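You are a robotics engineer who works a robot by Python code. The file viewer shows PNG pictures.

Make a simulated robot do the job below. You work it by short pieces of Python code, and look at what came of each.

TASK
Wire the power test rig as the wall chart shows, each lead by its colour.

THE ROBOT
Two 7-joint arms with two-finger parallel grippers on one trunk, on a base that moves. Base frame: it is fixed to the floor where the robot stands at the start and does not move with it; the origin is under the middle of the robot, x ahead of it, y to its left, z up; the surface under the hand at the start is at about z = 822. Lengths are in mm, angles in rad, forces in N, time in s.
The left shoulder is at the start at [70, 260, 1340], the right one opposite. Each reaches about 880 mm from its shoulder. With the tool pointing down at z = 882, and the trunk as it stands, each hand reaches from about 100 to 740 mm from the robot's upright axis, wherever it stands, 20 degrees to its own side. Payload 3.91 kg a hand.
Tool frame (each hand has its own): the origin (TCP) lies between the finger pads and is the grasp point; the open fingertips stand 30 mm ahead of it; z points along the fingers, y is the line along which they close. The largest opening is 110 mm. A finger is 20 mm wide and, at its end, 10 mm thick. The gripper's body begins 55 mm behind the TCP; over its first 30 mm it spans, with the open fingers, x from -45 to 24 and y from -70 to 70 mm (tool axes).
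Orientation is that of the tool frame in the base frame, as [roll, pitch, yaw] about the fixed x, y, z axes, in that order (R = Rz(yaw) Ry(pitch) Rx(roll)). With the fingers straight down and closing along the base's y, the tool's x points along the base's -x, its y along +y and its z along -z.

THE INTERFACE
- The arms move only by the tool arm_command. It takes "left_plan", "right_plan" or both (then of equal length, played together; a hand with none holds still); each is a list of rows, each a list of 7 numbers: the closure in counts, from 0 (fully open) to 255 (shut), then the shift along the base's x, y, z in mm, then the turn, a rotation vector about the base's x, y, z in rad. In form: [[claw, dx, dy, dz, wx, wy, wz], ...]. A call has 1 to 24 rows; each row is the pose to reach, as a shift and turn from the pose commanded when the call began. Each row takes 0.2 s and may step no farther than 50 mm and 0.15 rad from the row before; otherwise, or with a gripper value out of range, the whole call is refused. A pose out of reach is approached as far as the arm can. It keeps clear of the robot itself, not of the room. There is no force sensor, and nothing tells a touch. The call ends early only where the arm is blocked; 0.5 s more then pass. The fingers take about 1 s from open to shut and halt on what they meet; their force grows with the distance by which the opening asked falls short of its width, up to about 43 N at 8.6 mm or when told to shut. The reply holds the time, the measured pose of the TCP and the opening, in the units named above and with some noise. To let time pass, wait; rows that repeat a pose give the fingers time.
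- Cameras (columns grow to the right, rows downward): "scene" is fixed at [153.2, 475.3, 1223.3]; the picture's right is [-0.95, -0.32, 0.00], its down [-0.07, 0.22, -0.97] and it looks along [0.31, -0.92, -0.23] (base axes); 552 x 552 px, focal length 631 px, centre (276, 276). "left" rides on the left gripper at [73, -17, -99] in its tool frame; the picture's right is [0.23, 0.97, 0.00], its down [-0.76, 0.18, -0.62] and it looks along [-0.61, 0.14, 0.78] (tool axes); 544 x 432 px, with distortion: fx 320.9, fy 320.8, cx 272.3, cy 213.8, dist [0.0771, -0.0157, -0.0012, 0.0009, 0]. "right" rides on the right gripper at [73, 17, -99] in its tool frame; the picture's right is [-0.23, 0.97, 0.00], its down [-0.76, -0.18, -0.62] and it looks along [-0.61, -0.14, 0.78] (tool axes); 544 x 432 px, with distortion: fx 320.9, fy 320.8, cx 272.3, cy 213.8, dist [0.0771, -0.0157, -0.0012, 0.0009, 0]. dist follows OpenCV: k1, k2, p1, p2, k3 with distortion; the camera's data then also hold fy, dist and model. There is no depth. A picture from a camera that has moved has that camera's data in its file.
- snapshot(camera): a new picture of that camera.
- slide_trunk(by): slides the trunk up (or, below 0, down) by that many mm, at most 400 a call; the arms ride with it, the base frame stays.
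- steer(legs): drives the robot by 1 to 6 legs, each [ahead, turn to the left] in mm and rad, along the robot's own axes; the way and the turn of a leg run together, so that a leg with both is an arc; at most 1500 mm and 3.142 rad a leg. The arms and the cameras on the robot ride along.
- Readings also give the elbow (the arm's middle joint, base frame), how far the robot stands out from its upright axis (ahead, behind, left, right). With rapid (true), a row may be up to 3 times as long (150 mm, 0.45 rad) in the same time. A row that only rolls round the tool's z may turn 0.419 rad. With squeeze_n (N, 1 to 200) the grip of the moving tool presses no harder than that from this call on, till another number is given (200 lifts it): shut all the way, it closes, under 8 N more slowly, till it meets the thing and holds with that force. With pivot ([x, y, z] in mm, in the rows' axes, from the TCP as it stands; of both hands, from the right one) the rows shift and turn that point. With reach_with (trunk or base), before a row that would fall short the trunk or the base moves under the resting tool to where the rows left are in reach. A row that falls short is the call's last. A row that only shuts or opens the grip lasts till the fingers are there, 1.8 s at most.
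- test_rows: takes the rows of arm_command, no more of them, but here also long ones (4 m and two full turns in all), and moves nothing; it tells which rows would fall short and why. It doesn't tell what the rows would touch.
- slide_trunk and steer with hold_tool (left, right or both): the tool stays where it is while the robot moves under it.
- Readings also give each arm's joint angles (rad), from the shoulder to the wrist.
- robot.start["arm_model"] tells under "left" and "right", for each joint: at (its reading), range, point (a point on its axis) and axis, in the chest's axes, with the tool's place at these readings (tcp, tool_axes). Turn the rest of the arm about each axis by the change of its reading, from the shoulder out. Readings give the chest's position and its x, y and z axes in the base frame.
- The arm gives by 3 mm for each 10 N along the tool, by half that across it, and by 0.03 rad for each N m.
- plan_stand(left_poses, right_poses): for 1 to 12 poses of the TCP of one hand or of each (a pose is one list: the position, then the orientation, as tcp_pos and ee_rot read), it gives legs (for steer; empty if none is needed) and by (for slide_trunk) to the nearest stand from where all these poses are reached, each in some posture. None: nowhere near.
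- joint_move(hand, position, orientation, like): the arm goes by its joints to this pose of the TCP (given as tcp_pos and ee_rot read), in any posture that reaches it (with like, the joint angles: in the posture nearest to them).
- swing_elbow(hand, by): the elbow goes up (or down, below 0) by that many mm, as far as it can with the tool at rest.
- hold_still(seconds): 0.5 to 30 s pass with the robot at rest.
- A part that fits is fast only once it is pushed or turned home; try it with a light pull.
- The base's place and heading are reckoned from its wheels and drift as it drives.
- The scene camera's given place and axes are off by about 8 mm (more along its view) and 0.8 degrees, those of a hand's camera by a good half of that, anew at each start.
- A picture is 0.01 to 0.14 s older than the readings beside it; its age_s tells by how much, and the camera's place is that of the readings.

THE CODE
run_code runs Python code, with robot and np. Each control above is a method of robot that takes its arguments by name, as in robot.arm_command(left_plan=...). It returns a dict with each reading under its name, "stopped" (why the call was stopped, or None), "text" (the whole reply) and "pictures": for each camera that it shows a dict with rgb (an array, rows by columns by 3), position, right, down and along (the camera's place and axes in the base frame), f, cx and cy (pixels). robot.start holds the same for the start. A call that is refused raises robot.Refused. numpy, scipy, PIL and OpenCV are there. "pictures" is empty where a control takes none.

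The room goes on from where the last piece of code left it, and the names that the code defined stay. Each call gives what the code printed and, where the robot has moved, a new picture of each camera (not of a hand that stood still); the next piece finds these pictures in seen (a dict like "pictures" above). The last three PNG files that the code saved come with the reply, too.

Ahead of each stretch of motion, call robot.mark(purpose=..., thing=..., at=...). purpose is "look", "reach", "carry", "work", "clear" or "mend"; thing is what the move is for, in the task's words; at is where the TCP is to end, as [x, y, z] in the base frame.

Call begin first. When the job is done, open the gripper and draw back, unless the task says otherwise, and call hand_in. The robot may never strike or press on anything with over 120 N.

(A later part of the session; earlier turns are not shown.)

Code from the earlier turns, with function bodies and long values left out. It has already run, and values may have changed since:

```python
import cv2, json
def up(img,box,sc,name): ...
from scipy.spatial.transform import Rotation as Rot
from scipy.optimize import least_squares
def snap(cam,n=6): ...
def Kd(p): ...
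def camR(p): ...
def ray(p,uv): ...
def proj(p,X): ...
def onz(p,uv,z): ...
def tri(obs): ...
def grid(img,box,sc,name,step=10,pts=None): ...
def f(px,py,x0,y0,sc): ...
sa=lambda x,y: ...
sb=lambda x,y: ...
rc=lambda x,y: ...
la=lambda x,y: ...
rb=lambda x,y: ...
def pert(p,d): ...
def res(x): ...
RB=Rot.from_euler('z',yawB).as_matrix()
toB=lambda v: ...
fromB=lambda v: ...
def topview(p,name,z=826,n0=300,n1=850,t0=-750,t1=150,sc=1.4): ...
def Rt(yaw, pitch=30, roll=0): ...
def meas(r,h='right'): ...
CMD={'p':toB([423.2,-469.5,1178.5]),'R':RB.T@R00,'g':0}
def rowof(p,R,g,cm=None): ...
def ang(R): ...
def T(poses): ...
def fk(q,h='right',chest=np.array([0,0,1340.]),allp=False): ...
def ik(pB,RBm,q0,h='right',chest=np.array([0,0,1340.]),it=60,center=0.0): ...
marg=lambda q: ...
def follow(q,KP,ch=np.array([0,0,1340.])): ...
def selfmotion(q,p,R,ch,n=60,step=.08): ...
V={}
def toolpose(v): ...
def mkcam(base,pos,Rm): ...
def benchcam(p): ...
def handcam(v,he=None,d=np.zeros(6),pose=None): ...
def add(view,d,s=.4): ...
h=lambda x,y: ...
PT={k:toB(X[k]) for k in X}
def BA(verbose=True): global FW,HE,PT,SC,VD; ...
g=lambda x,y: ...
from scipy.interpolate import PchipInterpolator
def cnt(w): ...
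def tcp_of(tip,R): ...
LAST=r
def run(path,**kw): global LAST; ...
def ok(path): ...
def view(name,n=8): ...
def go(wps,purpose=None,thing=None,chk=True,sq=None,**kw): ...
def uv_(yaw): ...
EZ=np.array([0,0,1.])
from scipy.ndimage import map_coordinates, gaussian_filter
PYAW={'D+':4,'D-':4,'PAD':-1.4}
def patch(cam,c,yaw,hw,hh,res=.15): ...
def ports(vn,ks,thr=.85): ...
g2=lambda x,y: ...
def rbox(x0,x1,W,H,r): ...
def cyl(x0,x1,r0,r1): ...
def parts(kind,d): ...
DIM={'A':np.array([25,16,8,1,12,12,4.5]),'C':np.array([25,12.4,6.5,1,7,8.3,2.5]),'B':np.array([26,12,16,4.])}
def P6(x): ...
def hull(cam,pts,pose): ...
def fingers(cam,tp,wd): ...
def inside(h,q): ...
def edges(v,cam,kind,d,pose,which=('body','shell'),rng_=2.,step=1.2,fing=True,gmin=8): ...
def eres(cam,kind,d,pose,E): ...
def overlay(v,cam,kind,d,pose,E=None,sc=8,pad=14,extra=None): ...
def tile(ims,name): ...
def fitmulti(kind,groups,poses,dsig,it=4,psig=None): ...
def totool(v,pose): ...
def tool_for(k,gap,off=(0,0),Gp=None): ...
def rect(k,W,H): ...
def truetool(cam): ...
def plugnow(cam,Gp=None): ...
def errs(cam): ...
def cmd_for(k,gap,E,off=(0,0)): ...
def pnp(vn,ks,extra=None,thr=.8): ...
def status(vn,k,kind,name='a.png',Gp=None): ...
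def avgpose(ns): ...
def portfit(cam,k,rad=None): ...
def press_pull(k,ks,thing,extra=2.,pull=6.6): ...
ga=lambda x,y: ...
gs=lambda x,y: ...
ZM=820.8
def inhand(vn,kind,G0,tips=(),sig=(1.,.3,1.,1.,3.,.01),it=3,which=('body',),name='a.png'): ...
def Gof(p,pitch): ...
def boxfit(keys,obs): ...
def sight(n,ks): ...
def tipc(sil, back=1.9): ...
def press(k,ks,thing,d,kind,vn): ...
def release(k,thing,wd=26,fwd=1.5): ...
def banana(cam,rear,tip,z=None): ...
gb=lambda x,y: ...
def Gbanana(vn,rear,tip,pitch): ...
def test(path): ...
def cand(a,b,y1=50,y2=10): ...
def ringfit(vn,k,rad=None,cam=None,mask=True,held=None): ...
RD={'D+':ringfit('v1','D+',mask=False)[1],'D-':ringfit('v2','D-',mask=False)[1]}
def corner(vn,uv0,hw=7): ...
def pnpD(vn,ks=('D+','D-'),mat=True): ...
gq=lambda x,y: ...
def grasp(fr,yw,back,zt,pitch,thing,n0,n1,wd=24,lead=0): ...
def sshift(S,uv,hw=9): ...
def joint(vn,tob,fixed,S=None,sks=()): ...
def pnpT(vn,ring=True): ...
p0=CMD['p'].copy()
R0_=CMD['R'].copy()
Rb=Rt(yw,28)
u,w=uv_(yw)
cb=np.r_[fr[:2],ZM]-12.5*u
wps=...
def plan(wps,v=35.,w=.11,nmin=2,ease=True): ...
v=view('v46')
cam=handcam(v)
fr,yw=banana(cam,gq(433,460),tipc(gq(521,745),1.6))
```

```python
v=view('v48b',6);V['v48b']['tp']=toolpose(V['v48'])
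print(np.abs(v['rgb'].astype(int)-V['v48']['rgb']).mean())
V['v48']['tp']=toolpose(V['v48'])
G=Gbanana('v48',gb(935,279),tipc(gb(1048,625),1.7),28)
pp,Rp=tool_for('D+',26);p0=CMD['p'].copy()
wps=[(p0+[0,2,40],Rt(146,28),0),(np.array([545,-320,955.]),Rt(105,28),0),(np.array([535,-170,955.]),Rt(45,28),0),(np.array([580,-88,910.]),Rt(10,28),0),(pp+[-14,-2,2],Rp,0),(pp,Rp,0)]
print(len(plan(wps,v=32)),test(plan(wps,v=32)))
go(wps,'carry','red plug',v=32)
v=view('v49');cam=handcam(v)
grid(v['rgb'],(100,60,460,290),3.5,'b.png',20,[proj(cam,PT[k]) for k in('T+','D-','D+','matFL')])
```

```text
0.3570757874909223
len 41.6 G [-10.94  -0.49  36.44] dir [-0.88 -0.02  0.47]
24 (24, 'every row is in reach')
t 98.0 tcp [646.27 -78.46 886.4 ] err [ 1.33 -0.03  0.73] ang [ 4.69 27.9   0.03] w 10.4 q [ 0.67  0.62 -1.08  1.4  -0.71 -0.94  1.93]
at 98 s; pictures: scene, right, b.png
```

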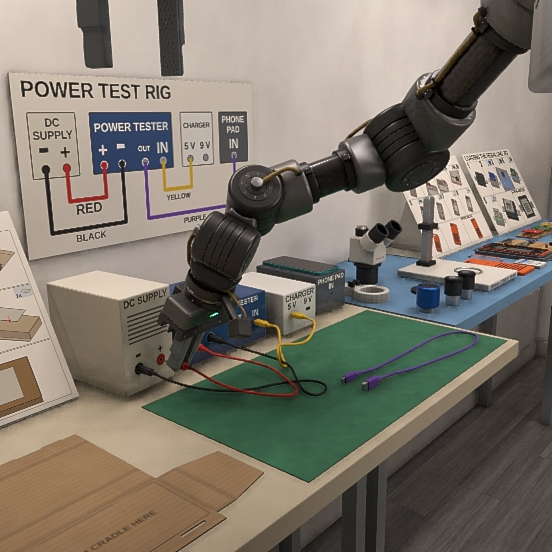

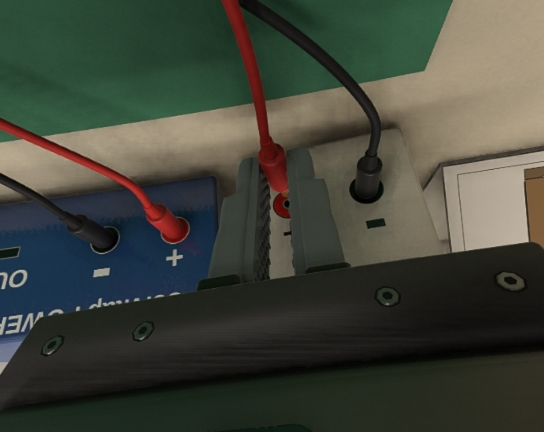

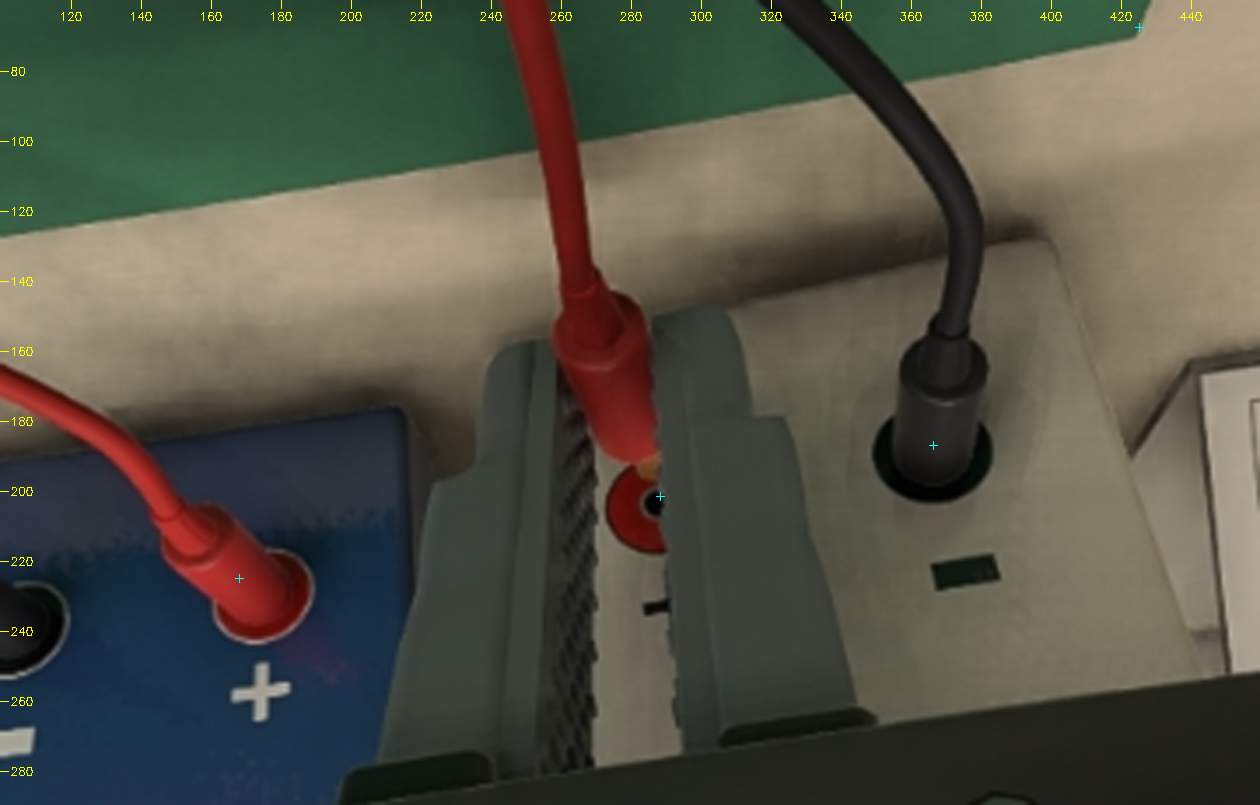

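```python
def ringfit2(vn,k,rad,cam=None):
    # ring round a seated plug: mask the plug too
    global G
    v=V[vn];cam=cam or handcam(v);u,w=uv_(PYAW[k]);im=v['rgb'].astype(np.float32)
    Rp_=Rot.from_euler('z',PYAW[k],degrees=True).as_matrix()
    c=np.zeros(2)
    for rg in(2.2,1.2,.8):
        FH=fingers(cam,truetool(cam),9)+[hull(cam,x,(PT[k]+c[0]*w+c[1]*EZ,Rp_)) for n_,x in parts('B',DIM['B']).items() if n_!='shell'];Q=[]
        for a in np.linspace(0,2*np.pi,72,endpoint=False):
            d=np.array([np.cos(a),np.sin(a)]);rr=rad+np.arange(-rg-.4,rg+.41,.05);P2=c+rr[:,None]*d
            uv=proj(cam,PT[k]+np.outer(P2[:,0],w)+np.outer(P2[:,1],EZ));m=uv[len(uv)//2]
            if any(inside(F,m)>-3.5 for F in FH):continue
            pr=np.stack([map_coordinates(im[...,j],[uv[:,1],uv[:,0]],order=3,prefilter=False) for j in range(3)],1)[:,1:].sum(1)
            gr=pr[16:]-pr[:-16];j=gr.argmax()
            if 0<j<len(gr)-1 and gr[j]>20:Q.append(P2[j+8])
        Q=np.array(Q);s=least_squares(lambda x:np.linalg.norm(Q-x,axis=1)-rad,c,loss='soft_l1',f_scale=.1);c=s.x
    print(k,len(Q),c);return proj(cam,PT[k]+c[0]*w+c[1]*EZ)
def pnpD2(vn,own=True):
    cam=handcam(V[vn]);ex={'D-':ringfit2(vn,'D-',RD['D-']),'matFL':corner(vn,proj(cam,PT['matFL'])+[0,1.5])}
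    if own: ex['D+']=ringfit(vn,'D+',RD['D+'],held='B')[0]
    return pnp(vn,[],extra=ex)
cam=pnpD2('v49');status('v49','D+','B')
S=snap('scene',8);pn=plugnow(cam);grid(S['rgb'],(135,335,205,385),14,'c.png',10,[proj(SC,pn[0]+16.2*pn[1][:,0]),proj(SC,PT['D+'])])
```

```text
D- 46 [-0.47  1.1 ]
v49 D+ n 10 c [-0.24  1.25] r 9.04 rms 0.04
pnp [-0.93  0.25 -0.68  0.05  0.06  0.  ] [-0.1  0.1  0.1 -0.  -0.1 -0.1]
tool err [ 0.61  0.41 -0.18] tip-port [-9.23  0.47 -0.29] gap 25.43 plug ypr [ 0.05 -0.15  0.14]
at 98 s; pictures: a.png, c.png
```

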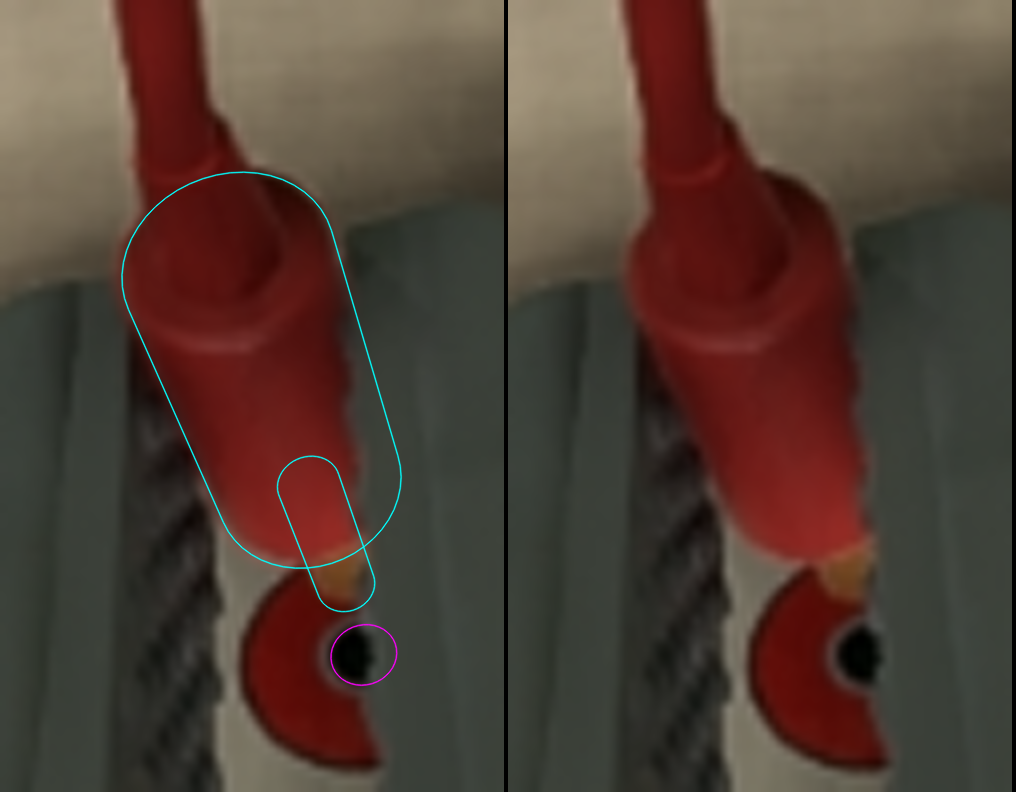

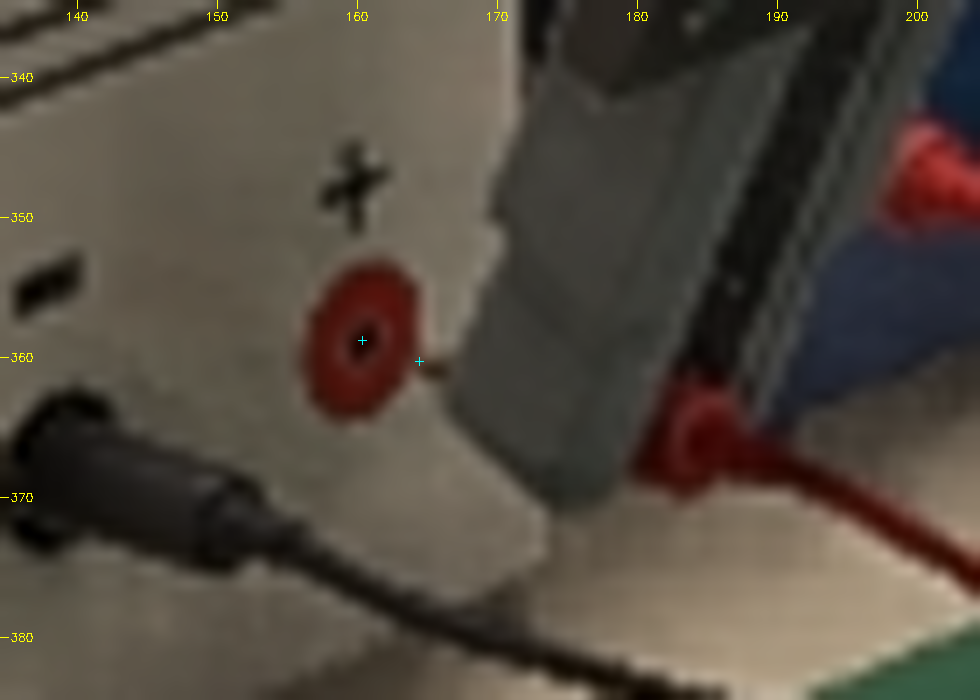

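```python
u,w=uv_(PYAW['D+']);p0=CMD['p'].copy();o=-w*.25+EZ*.45
robot.mark(purpose='work',thing='red plug',at=list(map(float,fromB(p0+u*26))))
run([(p0+u*a+o,CMD['R'],255) for a in(2,5.5,8.5,11,13.5,16)])
v=view('v50',4);cam=pnpD2('v50',False);status('v50','D+','B')
gap=-(plugnow(cam)[0]-PT['D+'])@u
if gap<12.5:
    go([(CMD['p']+u*(gap+6),CMD['R'],0)],'work','red plug',v=3)
    v=view('v51',5);cam=pnpD2('v51',False);status('v51','D+','B',name='b.png');print(ringfit2('v51','D-',RD['D-']))
```

```text
t 99.6 tcp [661.87 -77.79 885.6 ] err [ 0.97 -0.38 -0.52] ang [ 4.78 27.9   0.08] w 10.4 q [ 0.69  0.6  -1.07  1.34 -0.7  -0.9   1.9 ]
D- 47 [-0.24 -0.03]
pnp [-1.6  -0.14  0.74  0.04  0.05  0.05] [-0.2  0.3  0.1 -0.3]
tool err [-0.57  0.03 -0.41] tip-port [ 5.57  0.03 -0.06] gap 10.63 plug ypr [ 0.2  -0.12  0.11]
t 101.1 tcp [671.03 -75.96 886.1 ] err [-6.45  0.11 -0.02] ang [ 4.83 27.56 -0.03] w 10.4 q [ 0.71  0.58 -1.07  1.28 -0.7  -0.87  1.87]
D- 47 [-0.29  0.61]
pnp [-1.1   0.02  0.01  0.05  0.06  0.01] [-0.2  0.1  0.1 -0.1]
tool err [-6.33 -0.45  0.19] tip-port [16.23 -0.01  0.25] gap -0.03 plug ypr [ 0.22 -0.52  0.02]
D- 47 [-0.29  0.61]
[370.19 163.61]
at 101 s; pictures: scene, right, a.png, b.png
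```

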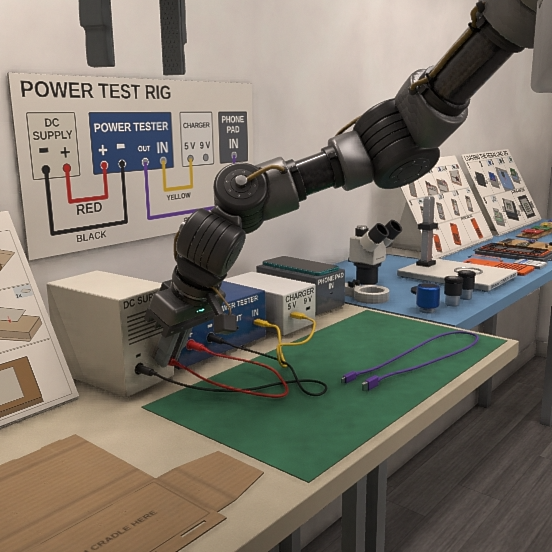

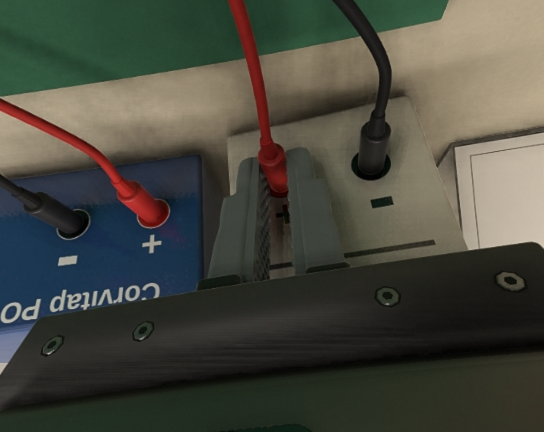

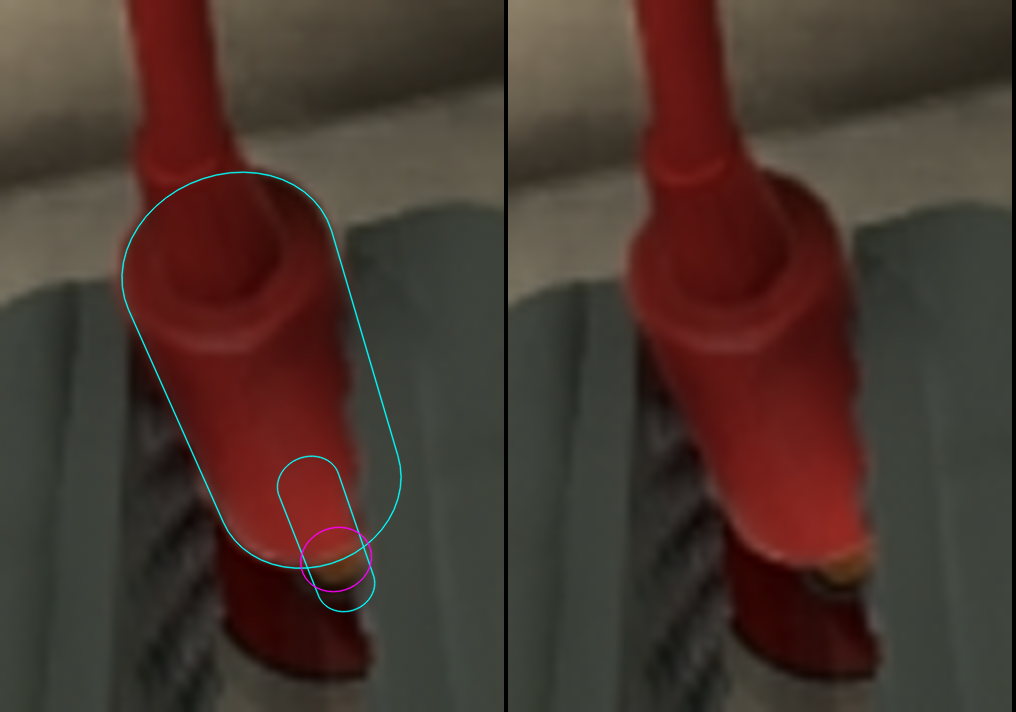

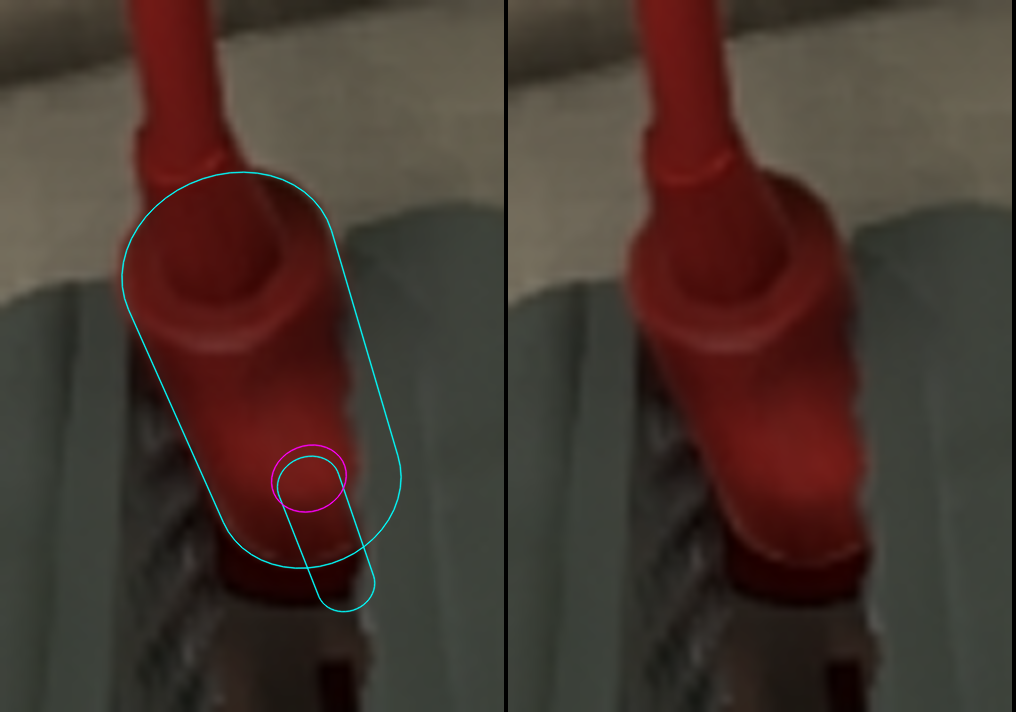

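```python
go([(CMD['p']-u*8,CMD['R'],0)],'work','red plug',v=4,nmin=2)
v=view('v52',5);cam=pnpD2('v52',False);status('v52','D+','B');print(ringfit2('v52','D-',RD['D-']))
S=snap('scene',8);grid(S['rgb'],(200,295,400,405),6,'b.png',10)
topview(mkcam(S,fromB(SC['position']),RB@camR(SC)),'c.png',z=826,n0=330,n1=700,t0=-600,t1=-100,sc=2.5);
# purple plugs from the earlier hand view and the scene
gc=lambda x,y:f(x,y,330,360,16)
print('C top',onz(SC,gc(232,256),ZM+12.2),onz(SC,gc(398,183),ZM+12.2));print('A top',onz(SC,gc(597,336),ZM+15.7),onz(SC,gc(748,255),ZM+15.7))
```

```text
t 101.7 tcp [670.71 -75.97 885.8 ] err [ 1.21  0.74 -0.32] ang [ 4.86 28.13  0.23] w 10.4 q [ 0.7   0.59 -1.07  1.31 -0.69 -0.89  1.87]
D- 47 [ 0.33 -0.09]
pnp [-0.67 -0.47  0.43  0.03  0.04  0.01] [-0.1  0.1  0.1 -0.1]
tool err [ 1.87  0.23 -0.3 ] tip-port [16.71  0.02  0.16] gap -0.51 plug ypr [0.15 0.02 0.16]
D- 47 [ 0.33 -0.09]
[370.22 163.21]
C top [ 476.57 -245.62  833.  ] [ 474.14 -270.24  833.  ]
A top [ 435.29 -244.33  836.5 ] [ 434.4  -269.07  836.5 ]
at 102 s; pictures: scene, a.png, b.png, c.png
```

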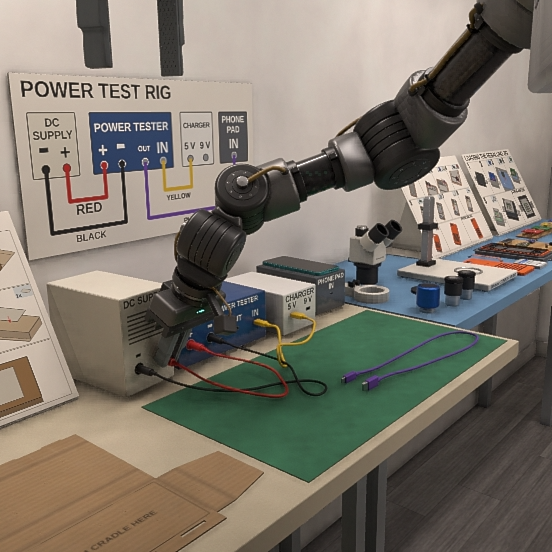

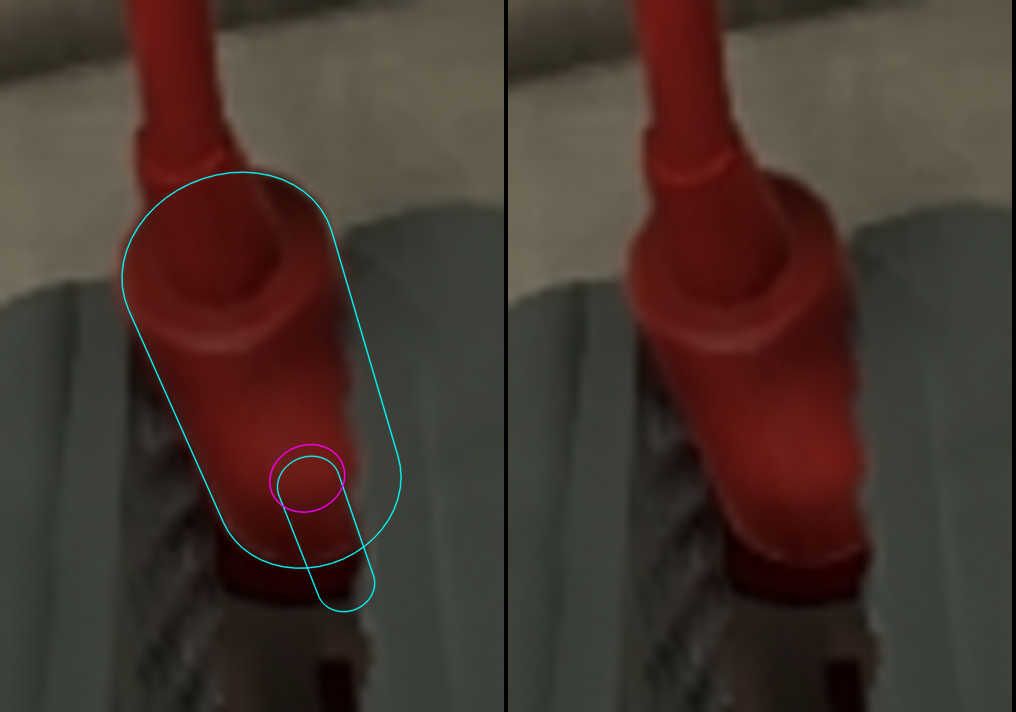

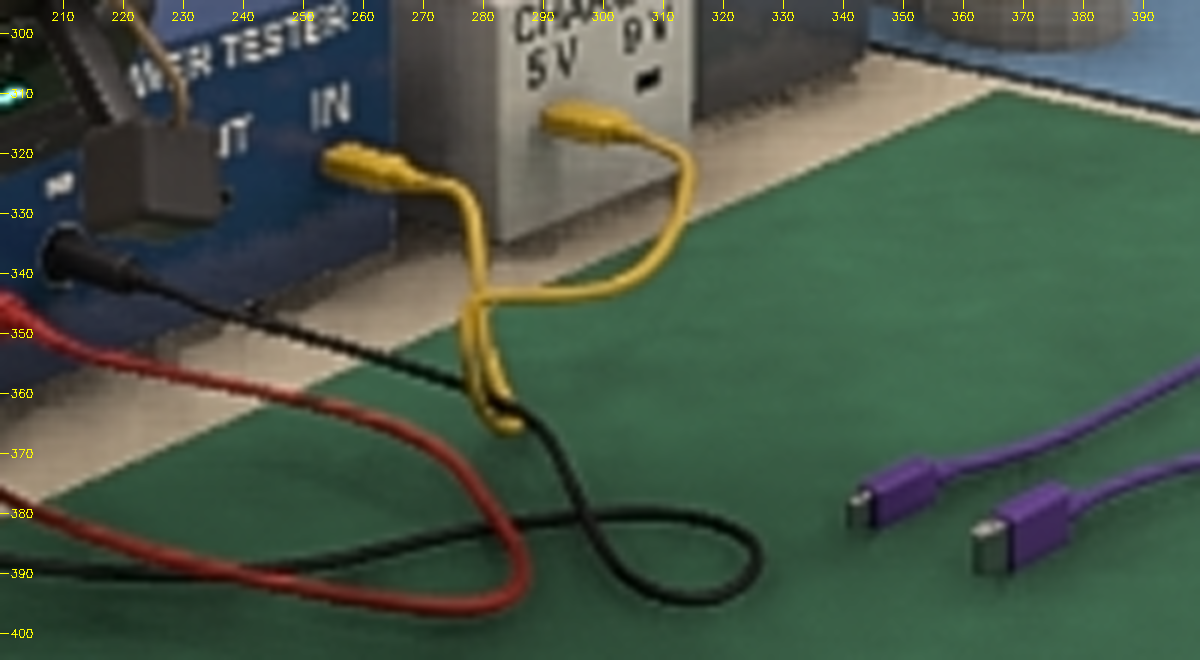

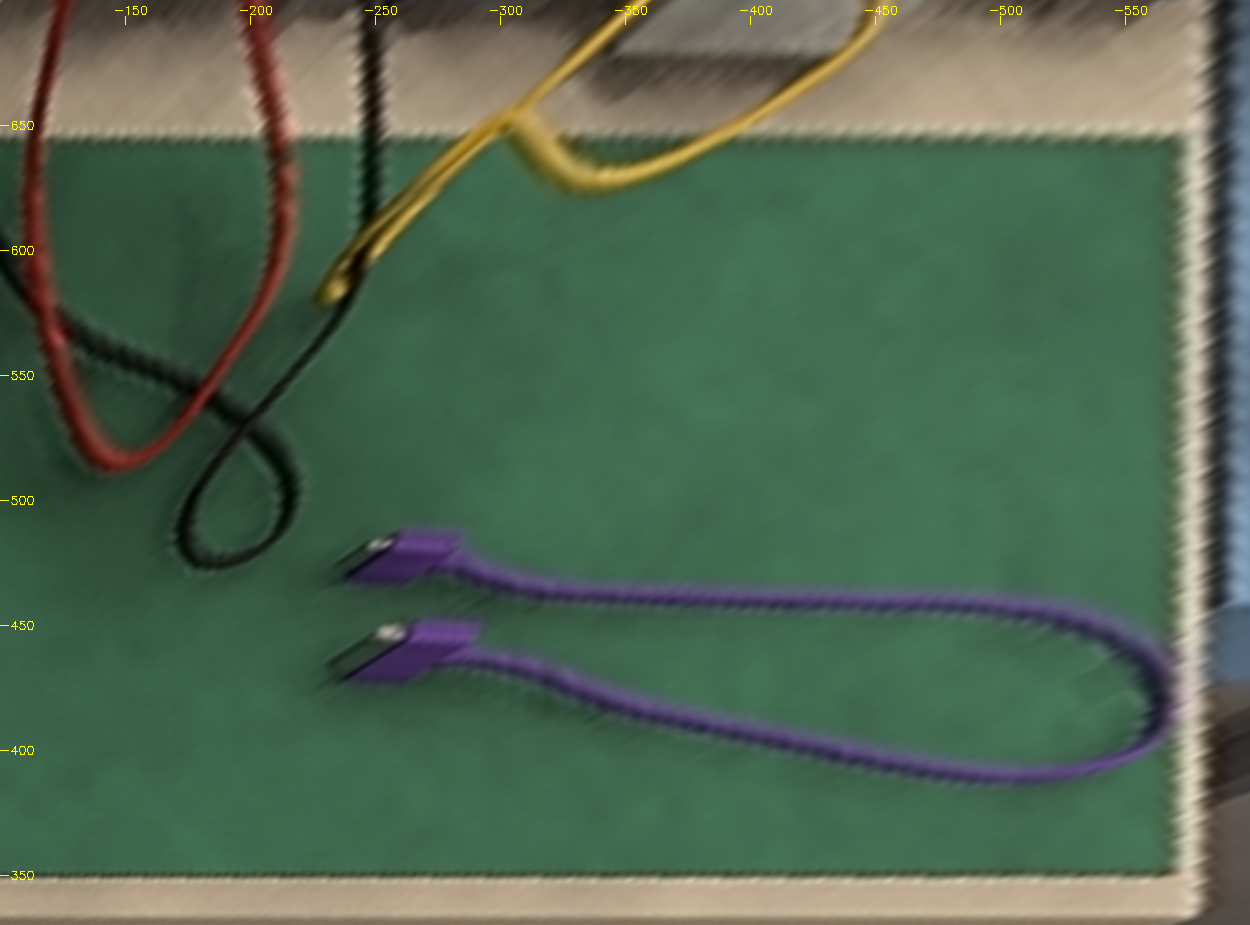

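```python
p0=CMD['p'].copy();R0_=CMD['R'].copy()
yw=86;Rb=Rt(yw,22);u,w=uv_(yw);cb=np.array([475.5,-257,ZM])+5*u-7*w
wps=[(p0+[-15,-1,27],R0_,30),(np.array([585,-130,940.]),Rt(25,26),30),(tcp_of(cb+EZ*62,Rb)+[12,8,0],Rt(76,23),30),(tcp_of(cb+EZ*28,Rb),Rb,30)]
print(test(plan(wps,v=35)))
release('D+','red plug',fwd=1.5)
go(wps,'reach','purple USB-C plug',v=35)
v=view('v53');cam=handcam(v)
grid(v['rgb'],(200,40,440,200),5,'a.png',10)
dC,ps,ims=fitmulti('C',[['v53']],[[476.5,-245,ZM+6.1,85,0,90]],np.full(7,.01),psig=[3,3,.2,5,.5,2],it=5);print(ps)
dA,psA,ims2=fitmulti('A',[['v53']],[[435.3,-244,ZM+7.9,88,0,90]],np.full(7,.01),psig=[3,3,.2,5,.5,2],it=5);print(psA);tile(ims+ims2,'b.png')
```

```text
(14, 'every row is in reach')
t 102.6 tcp [671.27 -77.69 885.9 ] err [ 0.27 -1.1  -0.22] ang [ 4.66 28.13  0.18] w 25.7 q [ 0.7   0.59 -1.07  1.3  -0.68 -0.88  1.87]
t 105.9 tcp [ 481.55 -263.8   876.2 ] err [-0.5  -0.08 -0.42] ang [85.89 21.77  0.19] w 29.4 q [ 0.42  1.18 -1.18  1.68 -0.64 -0.13  0.64]
[[ 474.92 -245.13  826.92   85.85   -0.06   92.06]]
[[ 434.98 -245.01  828.66   86.06    0.02   89.29]]
at 106 s; pictures: scene, right, a.png, b.png
```

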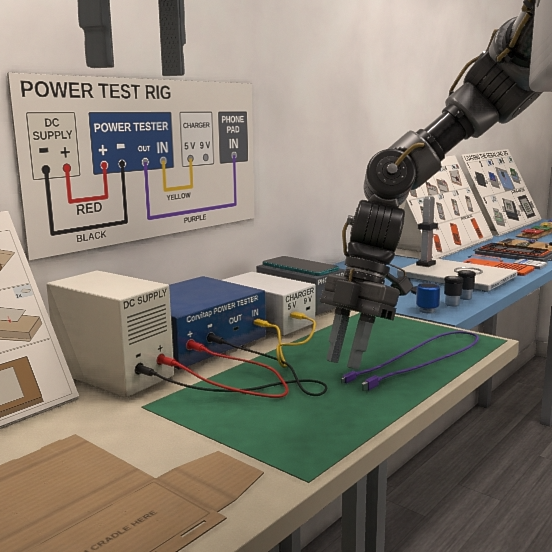

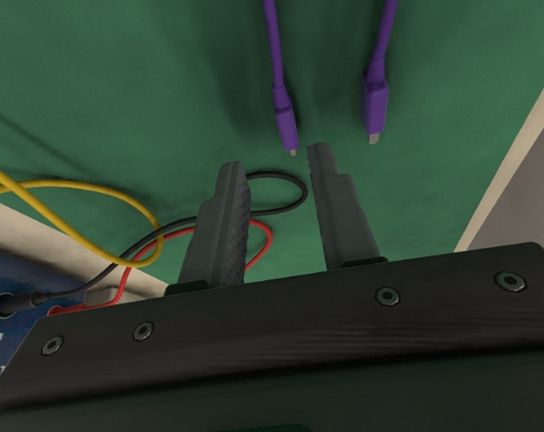

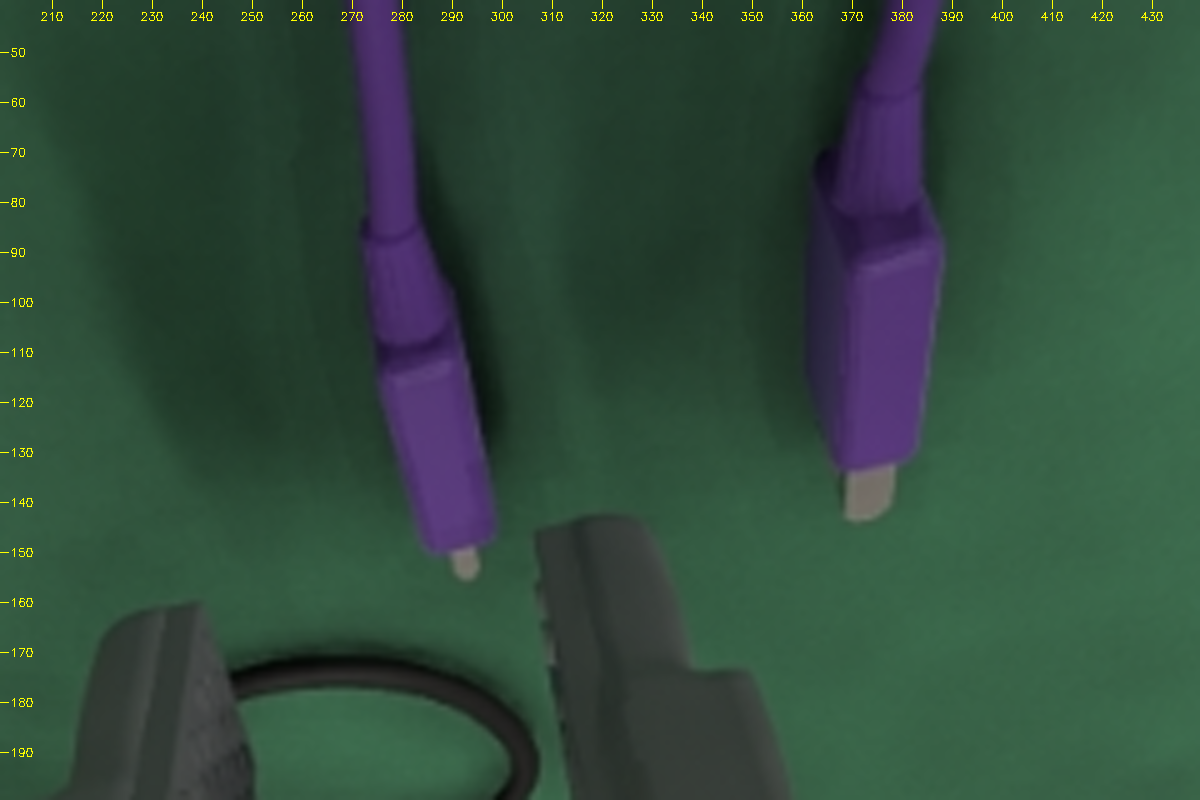

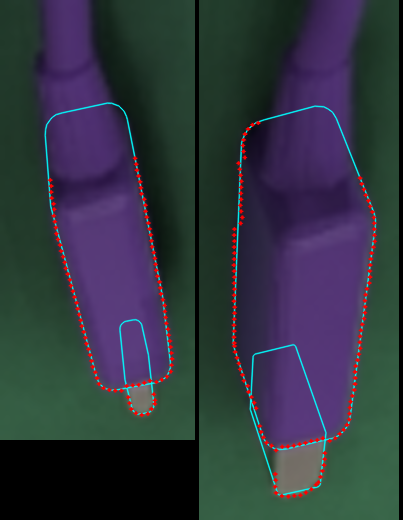

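```python
yw=86;u,w=uv_(yw);Rb=Rt(yw,22);c=np.array([474.9,-245.1,ZM])-13*u+6.5*u
path=[(tcp_of(c+w*L+EZ*(h+3.7),Rb),Rb,CMD['g']) for L,h in[(-7.5,19),(-8,12),(-8.8,7),(-10,5.8),(-12,6.8),(-14,8.4),(-16,10),(-18,11),(-20,11.5)]]
ok(path);robot.mark(purpose='work',thing='purple USB-C plug',at=list(map(float,fromB(path[-1][0]))))
run(path)
v=view('v54');cam=handcam(v)
grid(v['rgb'],(200,60,440,220),5,'a.png',10)
S=snap('scene',8);grid(S['rgb'],(320,355,400,400),14,'b.png',10)
```

```text
t 108.2 tcp [ 493.81 -263.34  862.9 ] err [ 0.2   0.85 -0.92] ang [85.85 21.66  0.08] w 29.4 q [ 0.43  1.14 -1.18  1.61 -0.64 -0.11  0.6 ]
at 108 s; pictures: scene, right, a.png, b.png
```

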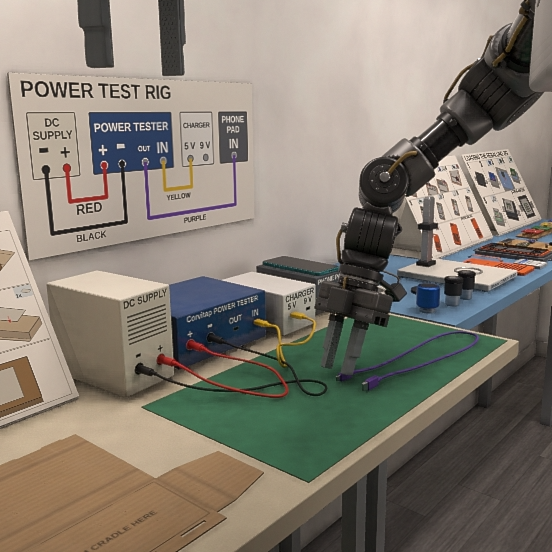

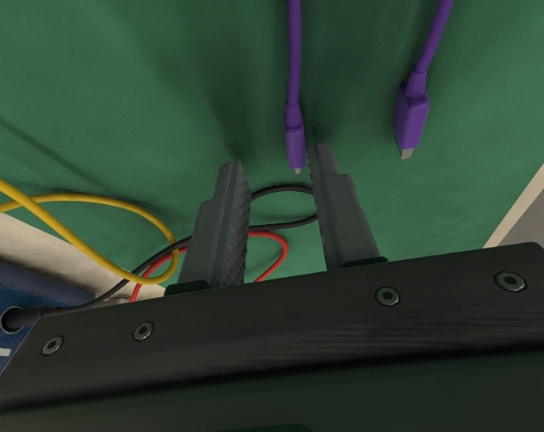

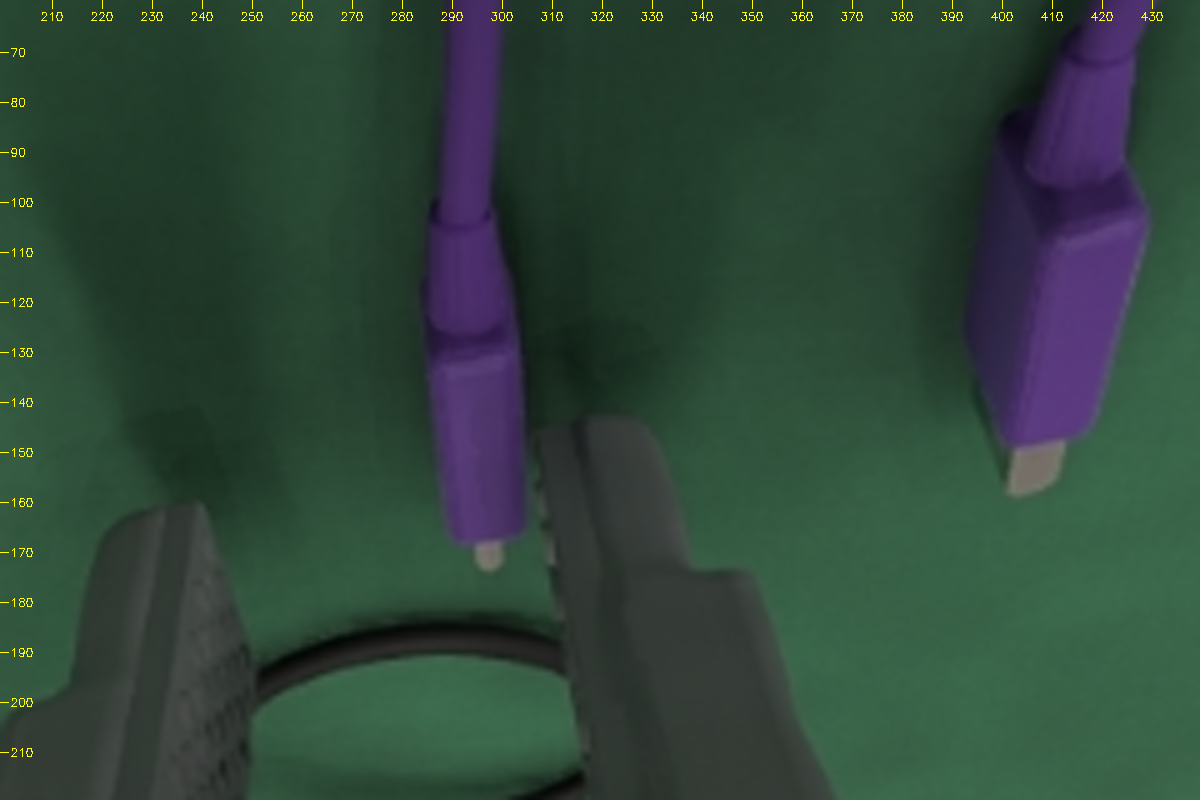

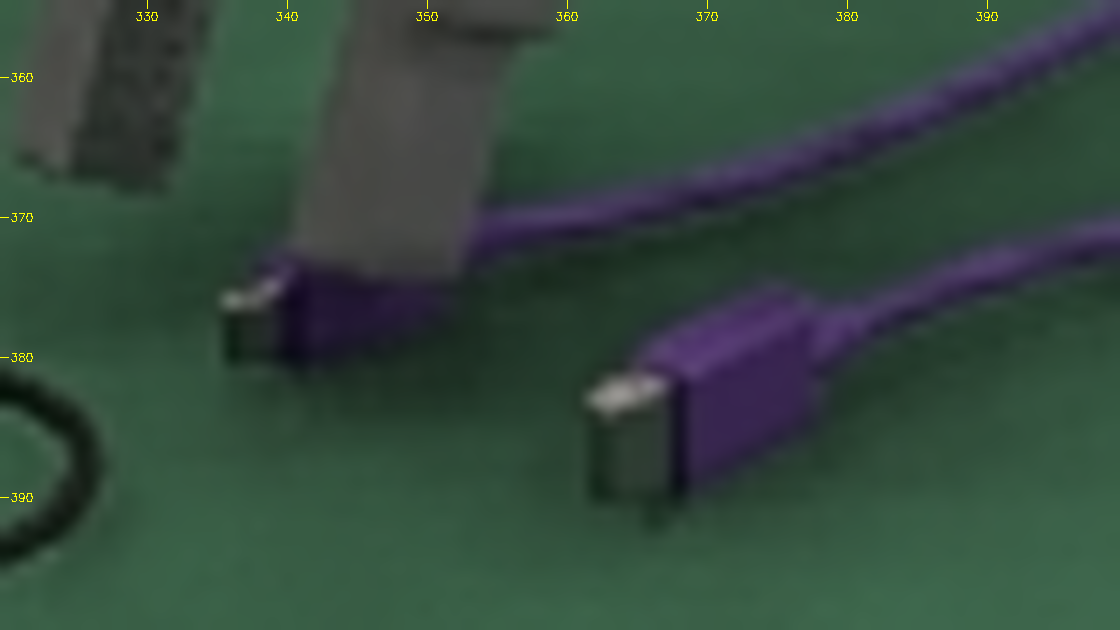

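```python
print('yellow C v3 top mid',onz(handcam(V['v3']),g2(215,535),833))
print('yellow C v5 top mid',onz(handcam(V['v5']),np.array([161.5,196]),828.3))
dC,ps,ims=fitmulti('C',[['v54']],[[485,-246,ZM+6.1,78,0,90]],np.full(7,.01),psig=[3,3,.2,5,.5,8],it=5);print(ps)
tile([cv2.resize(V[n]['rgb'][120:230,110:240],None,fx=4,fy=4,interpolation=cv2.INTER_CUBIC) for n in('v3','v5')]+ims,'a.png')
```

```text
yellow C v3 top mid [ 561.69 -119.08  833.  ]
yellow C v5 top mid [ 564.55 -108.44  828.3 ]
[[ 486.2  -247.01  826.91   80.06    0.07   90.08]]
at 108 s; pictures: a.png
```

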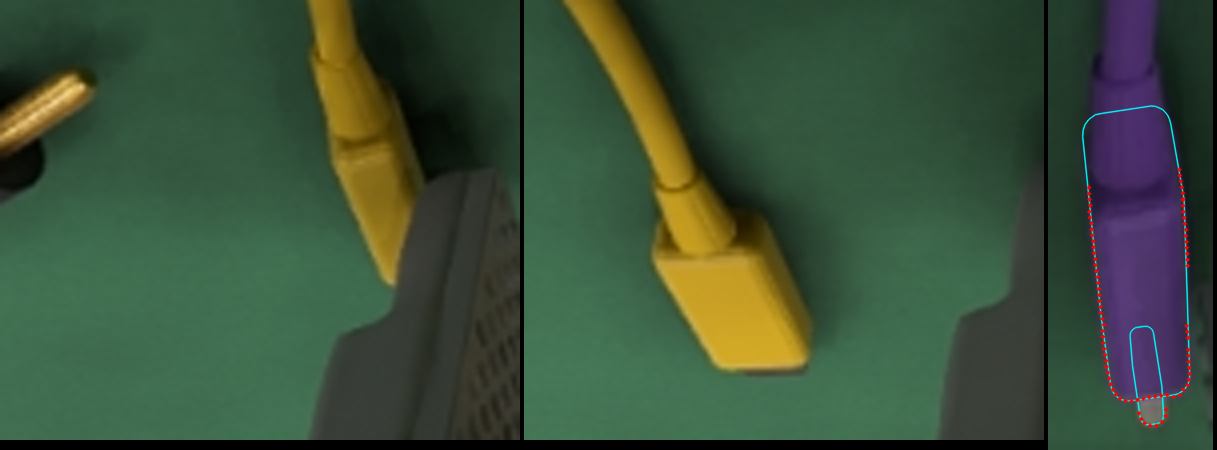

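```python
c=np.array([435,-245,ZM])-13*u+6.5*u;now=CMD['p'].copy()
path=[(now+w*1+EZ*7,Rb,CMD['g']),(now+w*16+EZ*11,Rb,CMD['g']),(now+w*42+EZ*11,Rb,CMD['g'])]+[(tcp_of(c+w*L+EZ*(h+3.7),Rb),Rb,CMD['g']) for L,h in[(5,21),(7.5,15),(8.8,10),(10,9),(12,9.8),(14,11),(16,12.2),(18,13.2),(20,13.6),(22,13.6)]]
ok(path);robot.mark(purpose='work',thing='purple USB-A plug',at=list(map(float,fromB(path[-1][0]))))
run(path)
v=view('v55');cam=handcam(v)
grid(v['rgb'],(120,60,400,240),4.5,'a.png',10)
S=snap('scene',8);grid(S['rgb'],(320,355,400,400),14,'b.png',10)
```

```text
t 111.3 tcp [ 411.53 -262.69  867.  ] err [-0.29 -1.53  1.08] ang [85.85 21.66  0.08] w 29.4 q [ 0.26  1.22 -1.2   1.84 -0.47 -0.25  0.62]
at 111 s; pictures: scene, right, a.png, b.png
```

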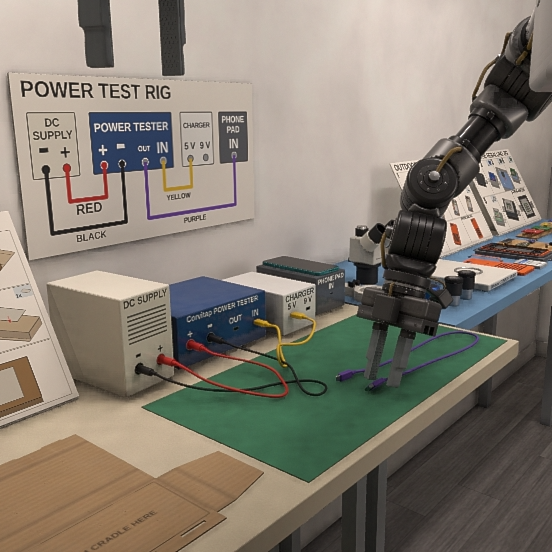

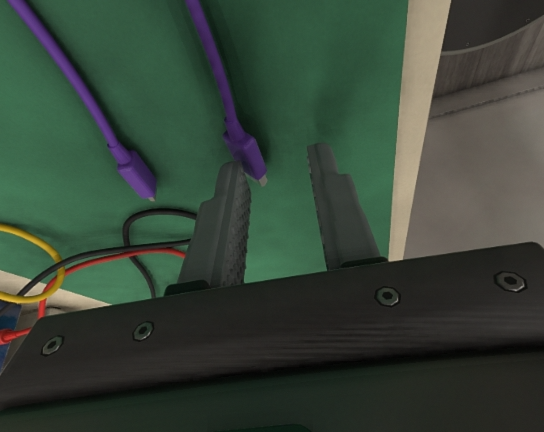

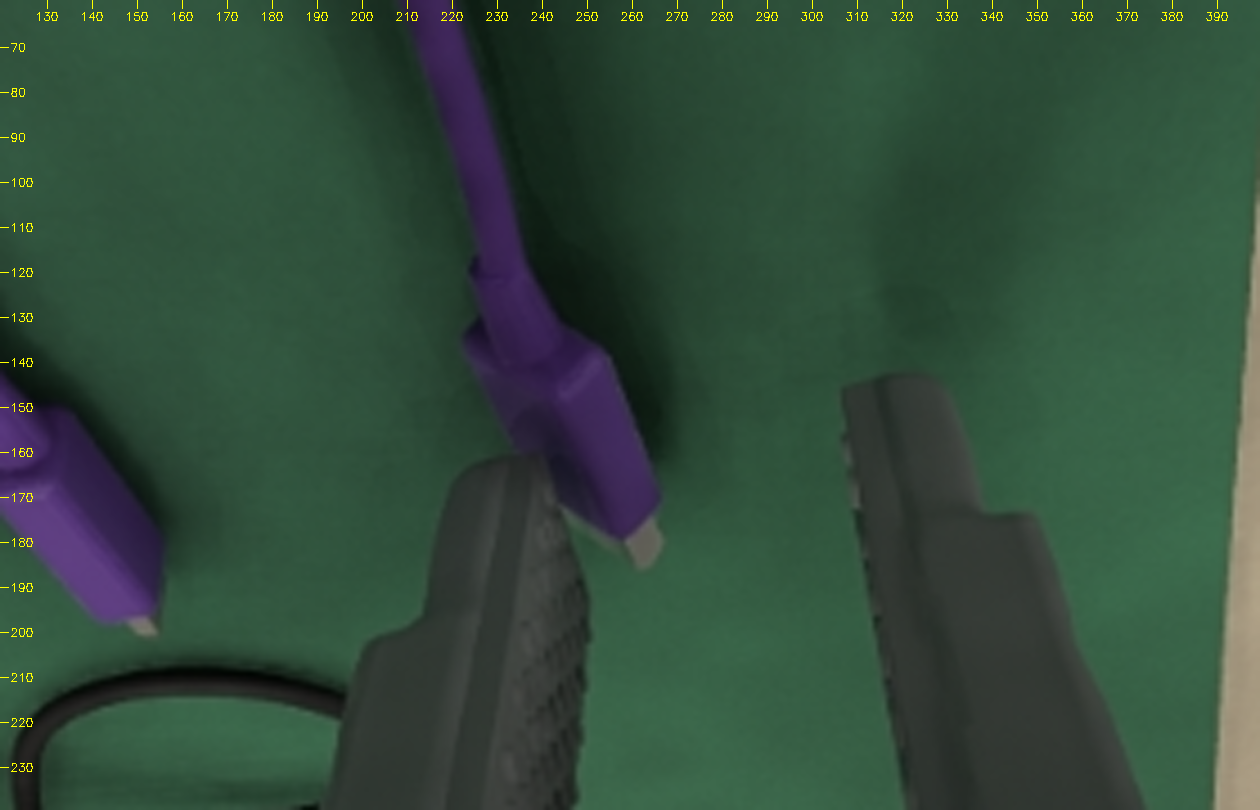

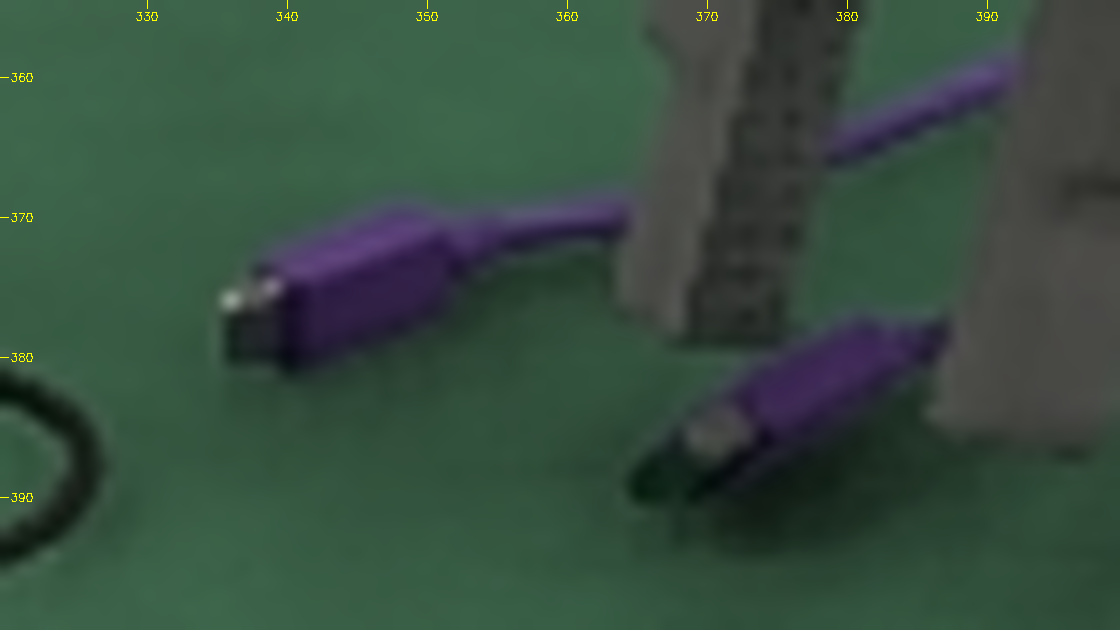

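```python
v=view('v55');cam=handcam(v);ims=[]
for r0 in(40,52):
    dA,psA,im=fitmulti('A',[['v55']],[[426.5,-245,ZM+7.8,88,0,r0]],np.full(7,.01),psig=[3,3,.7,5,2,15],it=6);print(psA);ims+=im
tile(ims,'a.png')
tp,tR=v['tp'];PA=P6(psA[0])
for x in(9.3,0,-9.3):
    q=tp+tR@[x,-14.7,30];print('pad edge',q,'in plug frame',PA[1].T@(q-PA[0]))
S2=snap('scene',8);print(np.abs(S2['rgb'][370:395,360:390].astype(int)-S['rgb'][370:395,360:390]).mean())
grid(S2['rgb'],(320,355,400,400),14,'b.png',10,proj(SC,np.array([[x,y,z] for x in(0,-26) for y in(-7,7) for z in(-3.3,3.3)])@PA[1].T+PA[0]))
```

```text
[[ 427.15 -243.68  828.63   86.25    0.36   45.65]]
[[ 427.15 -243.66  828.63   86.28    0.4    45.66]]
pad edge [ 427.09 -261.13  835.22] in plug frame [-17.39   4.05   5.46]
pad edge [ 427.72 -252.51  838.66] in plug frame [-8.72  6.42  7.87]
pad edge [ 428.34 -243.89  842.1 ] in plug frame [-0.06  8.79 10.28]
0.32
at 111 s; pictures: a.png, b.png
```

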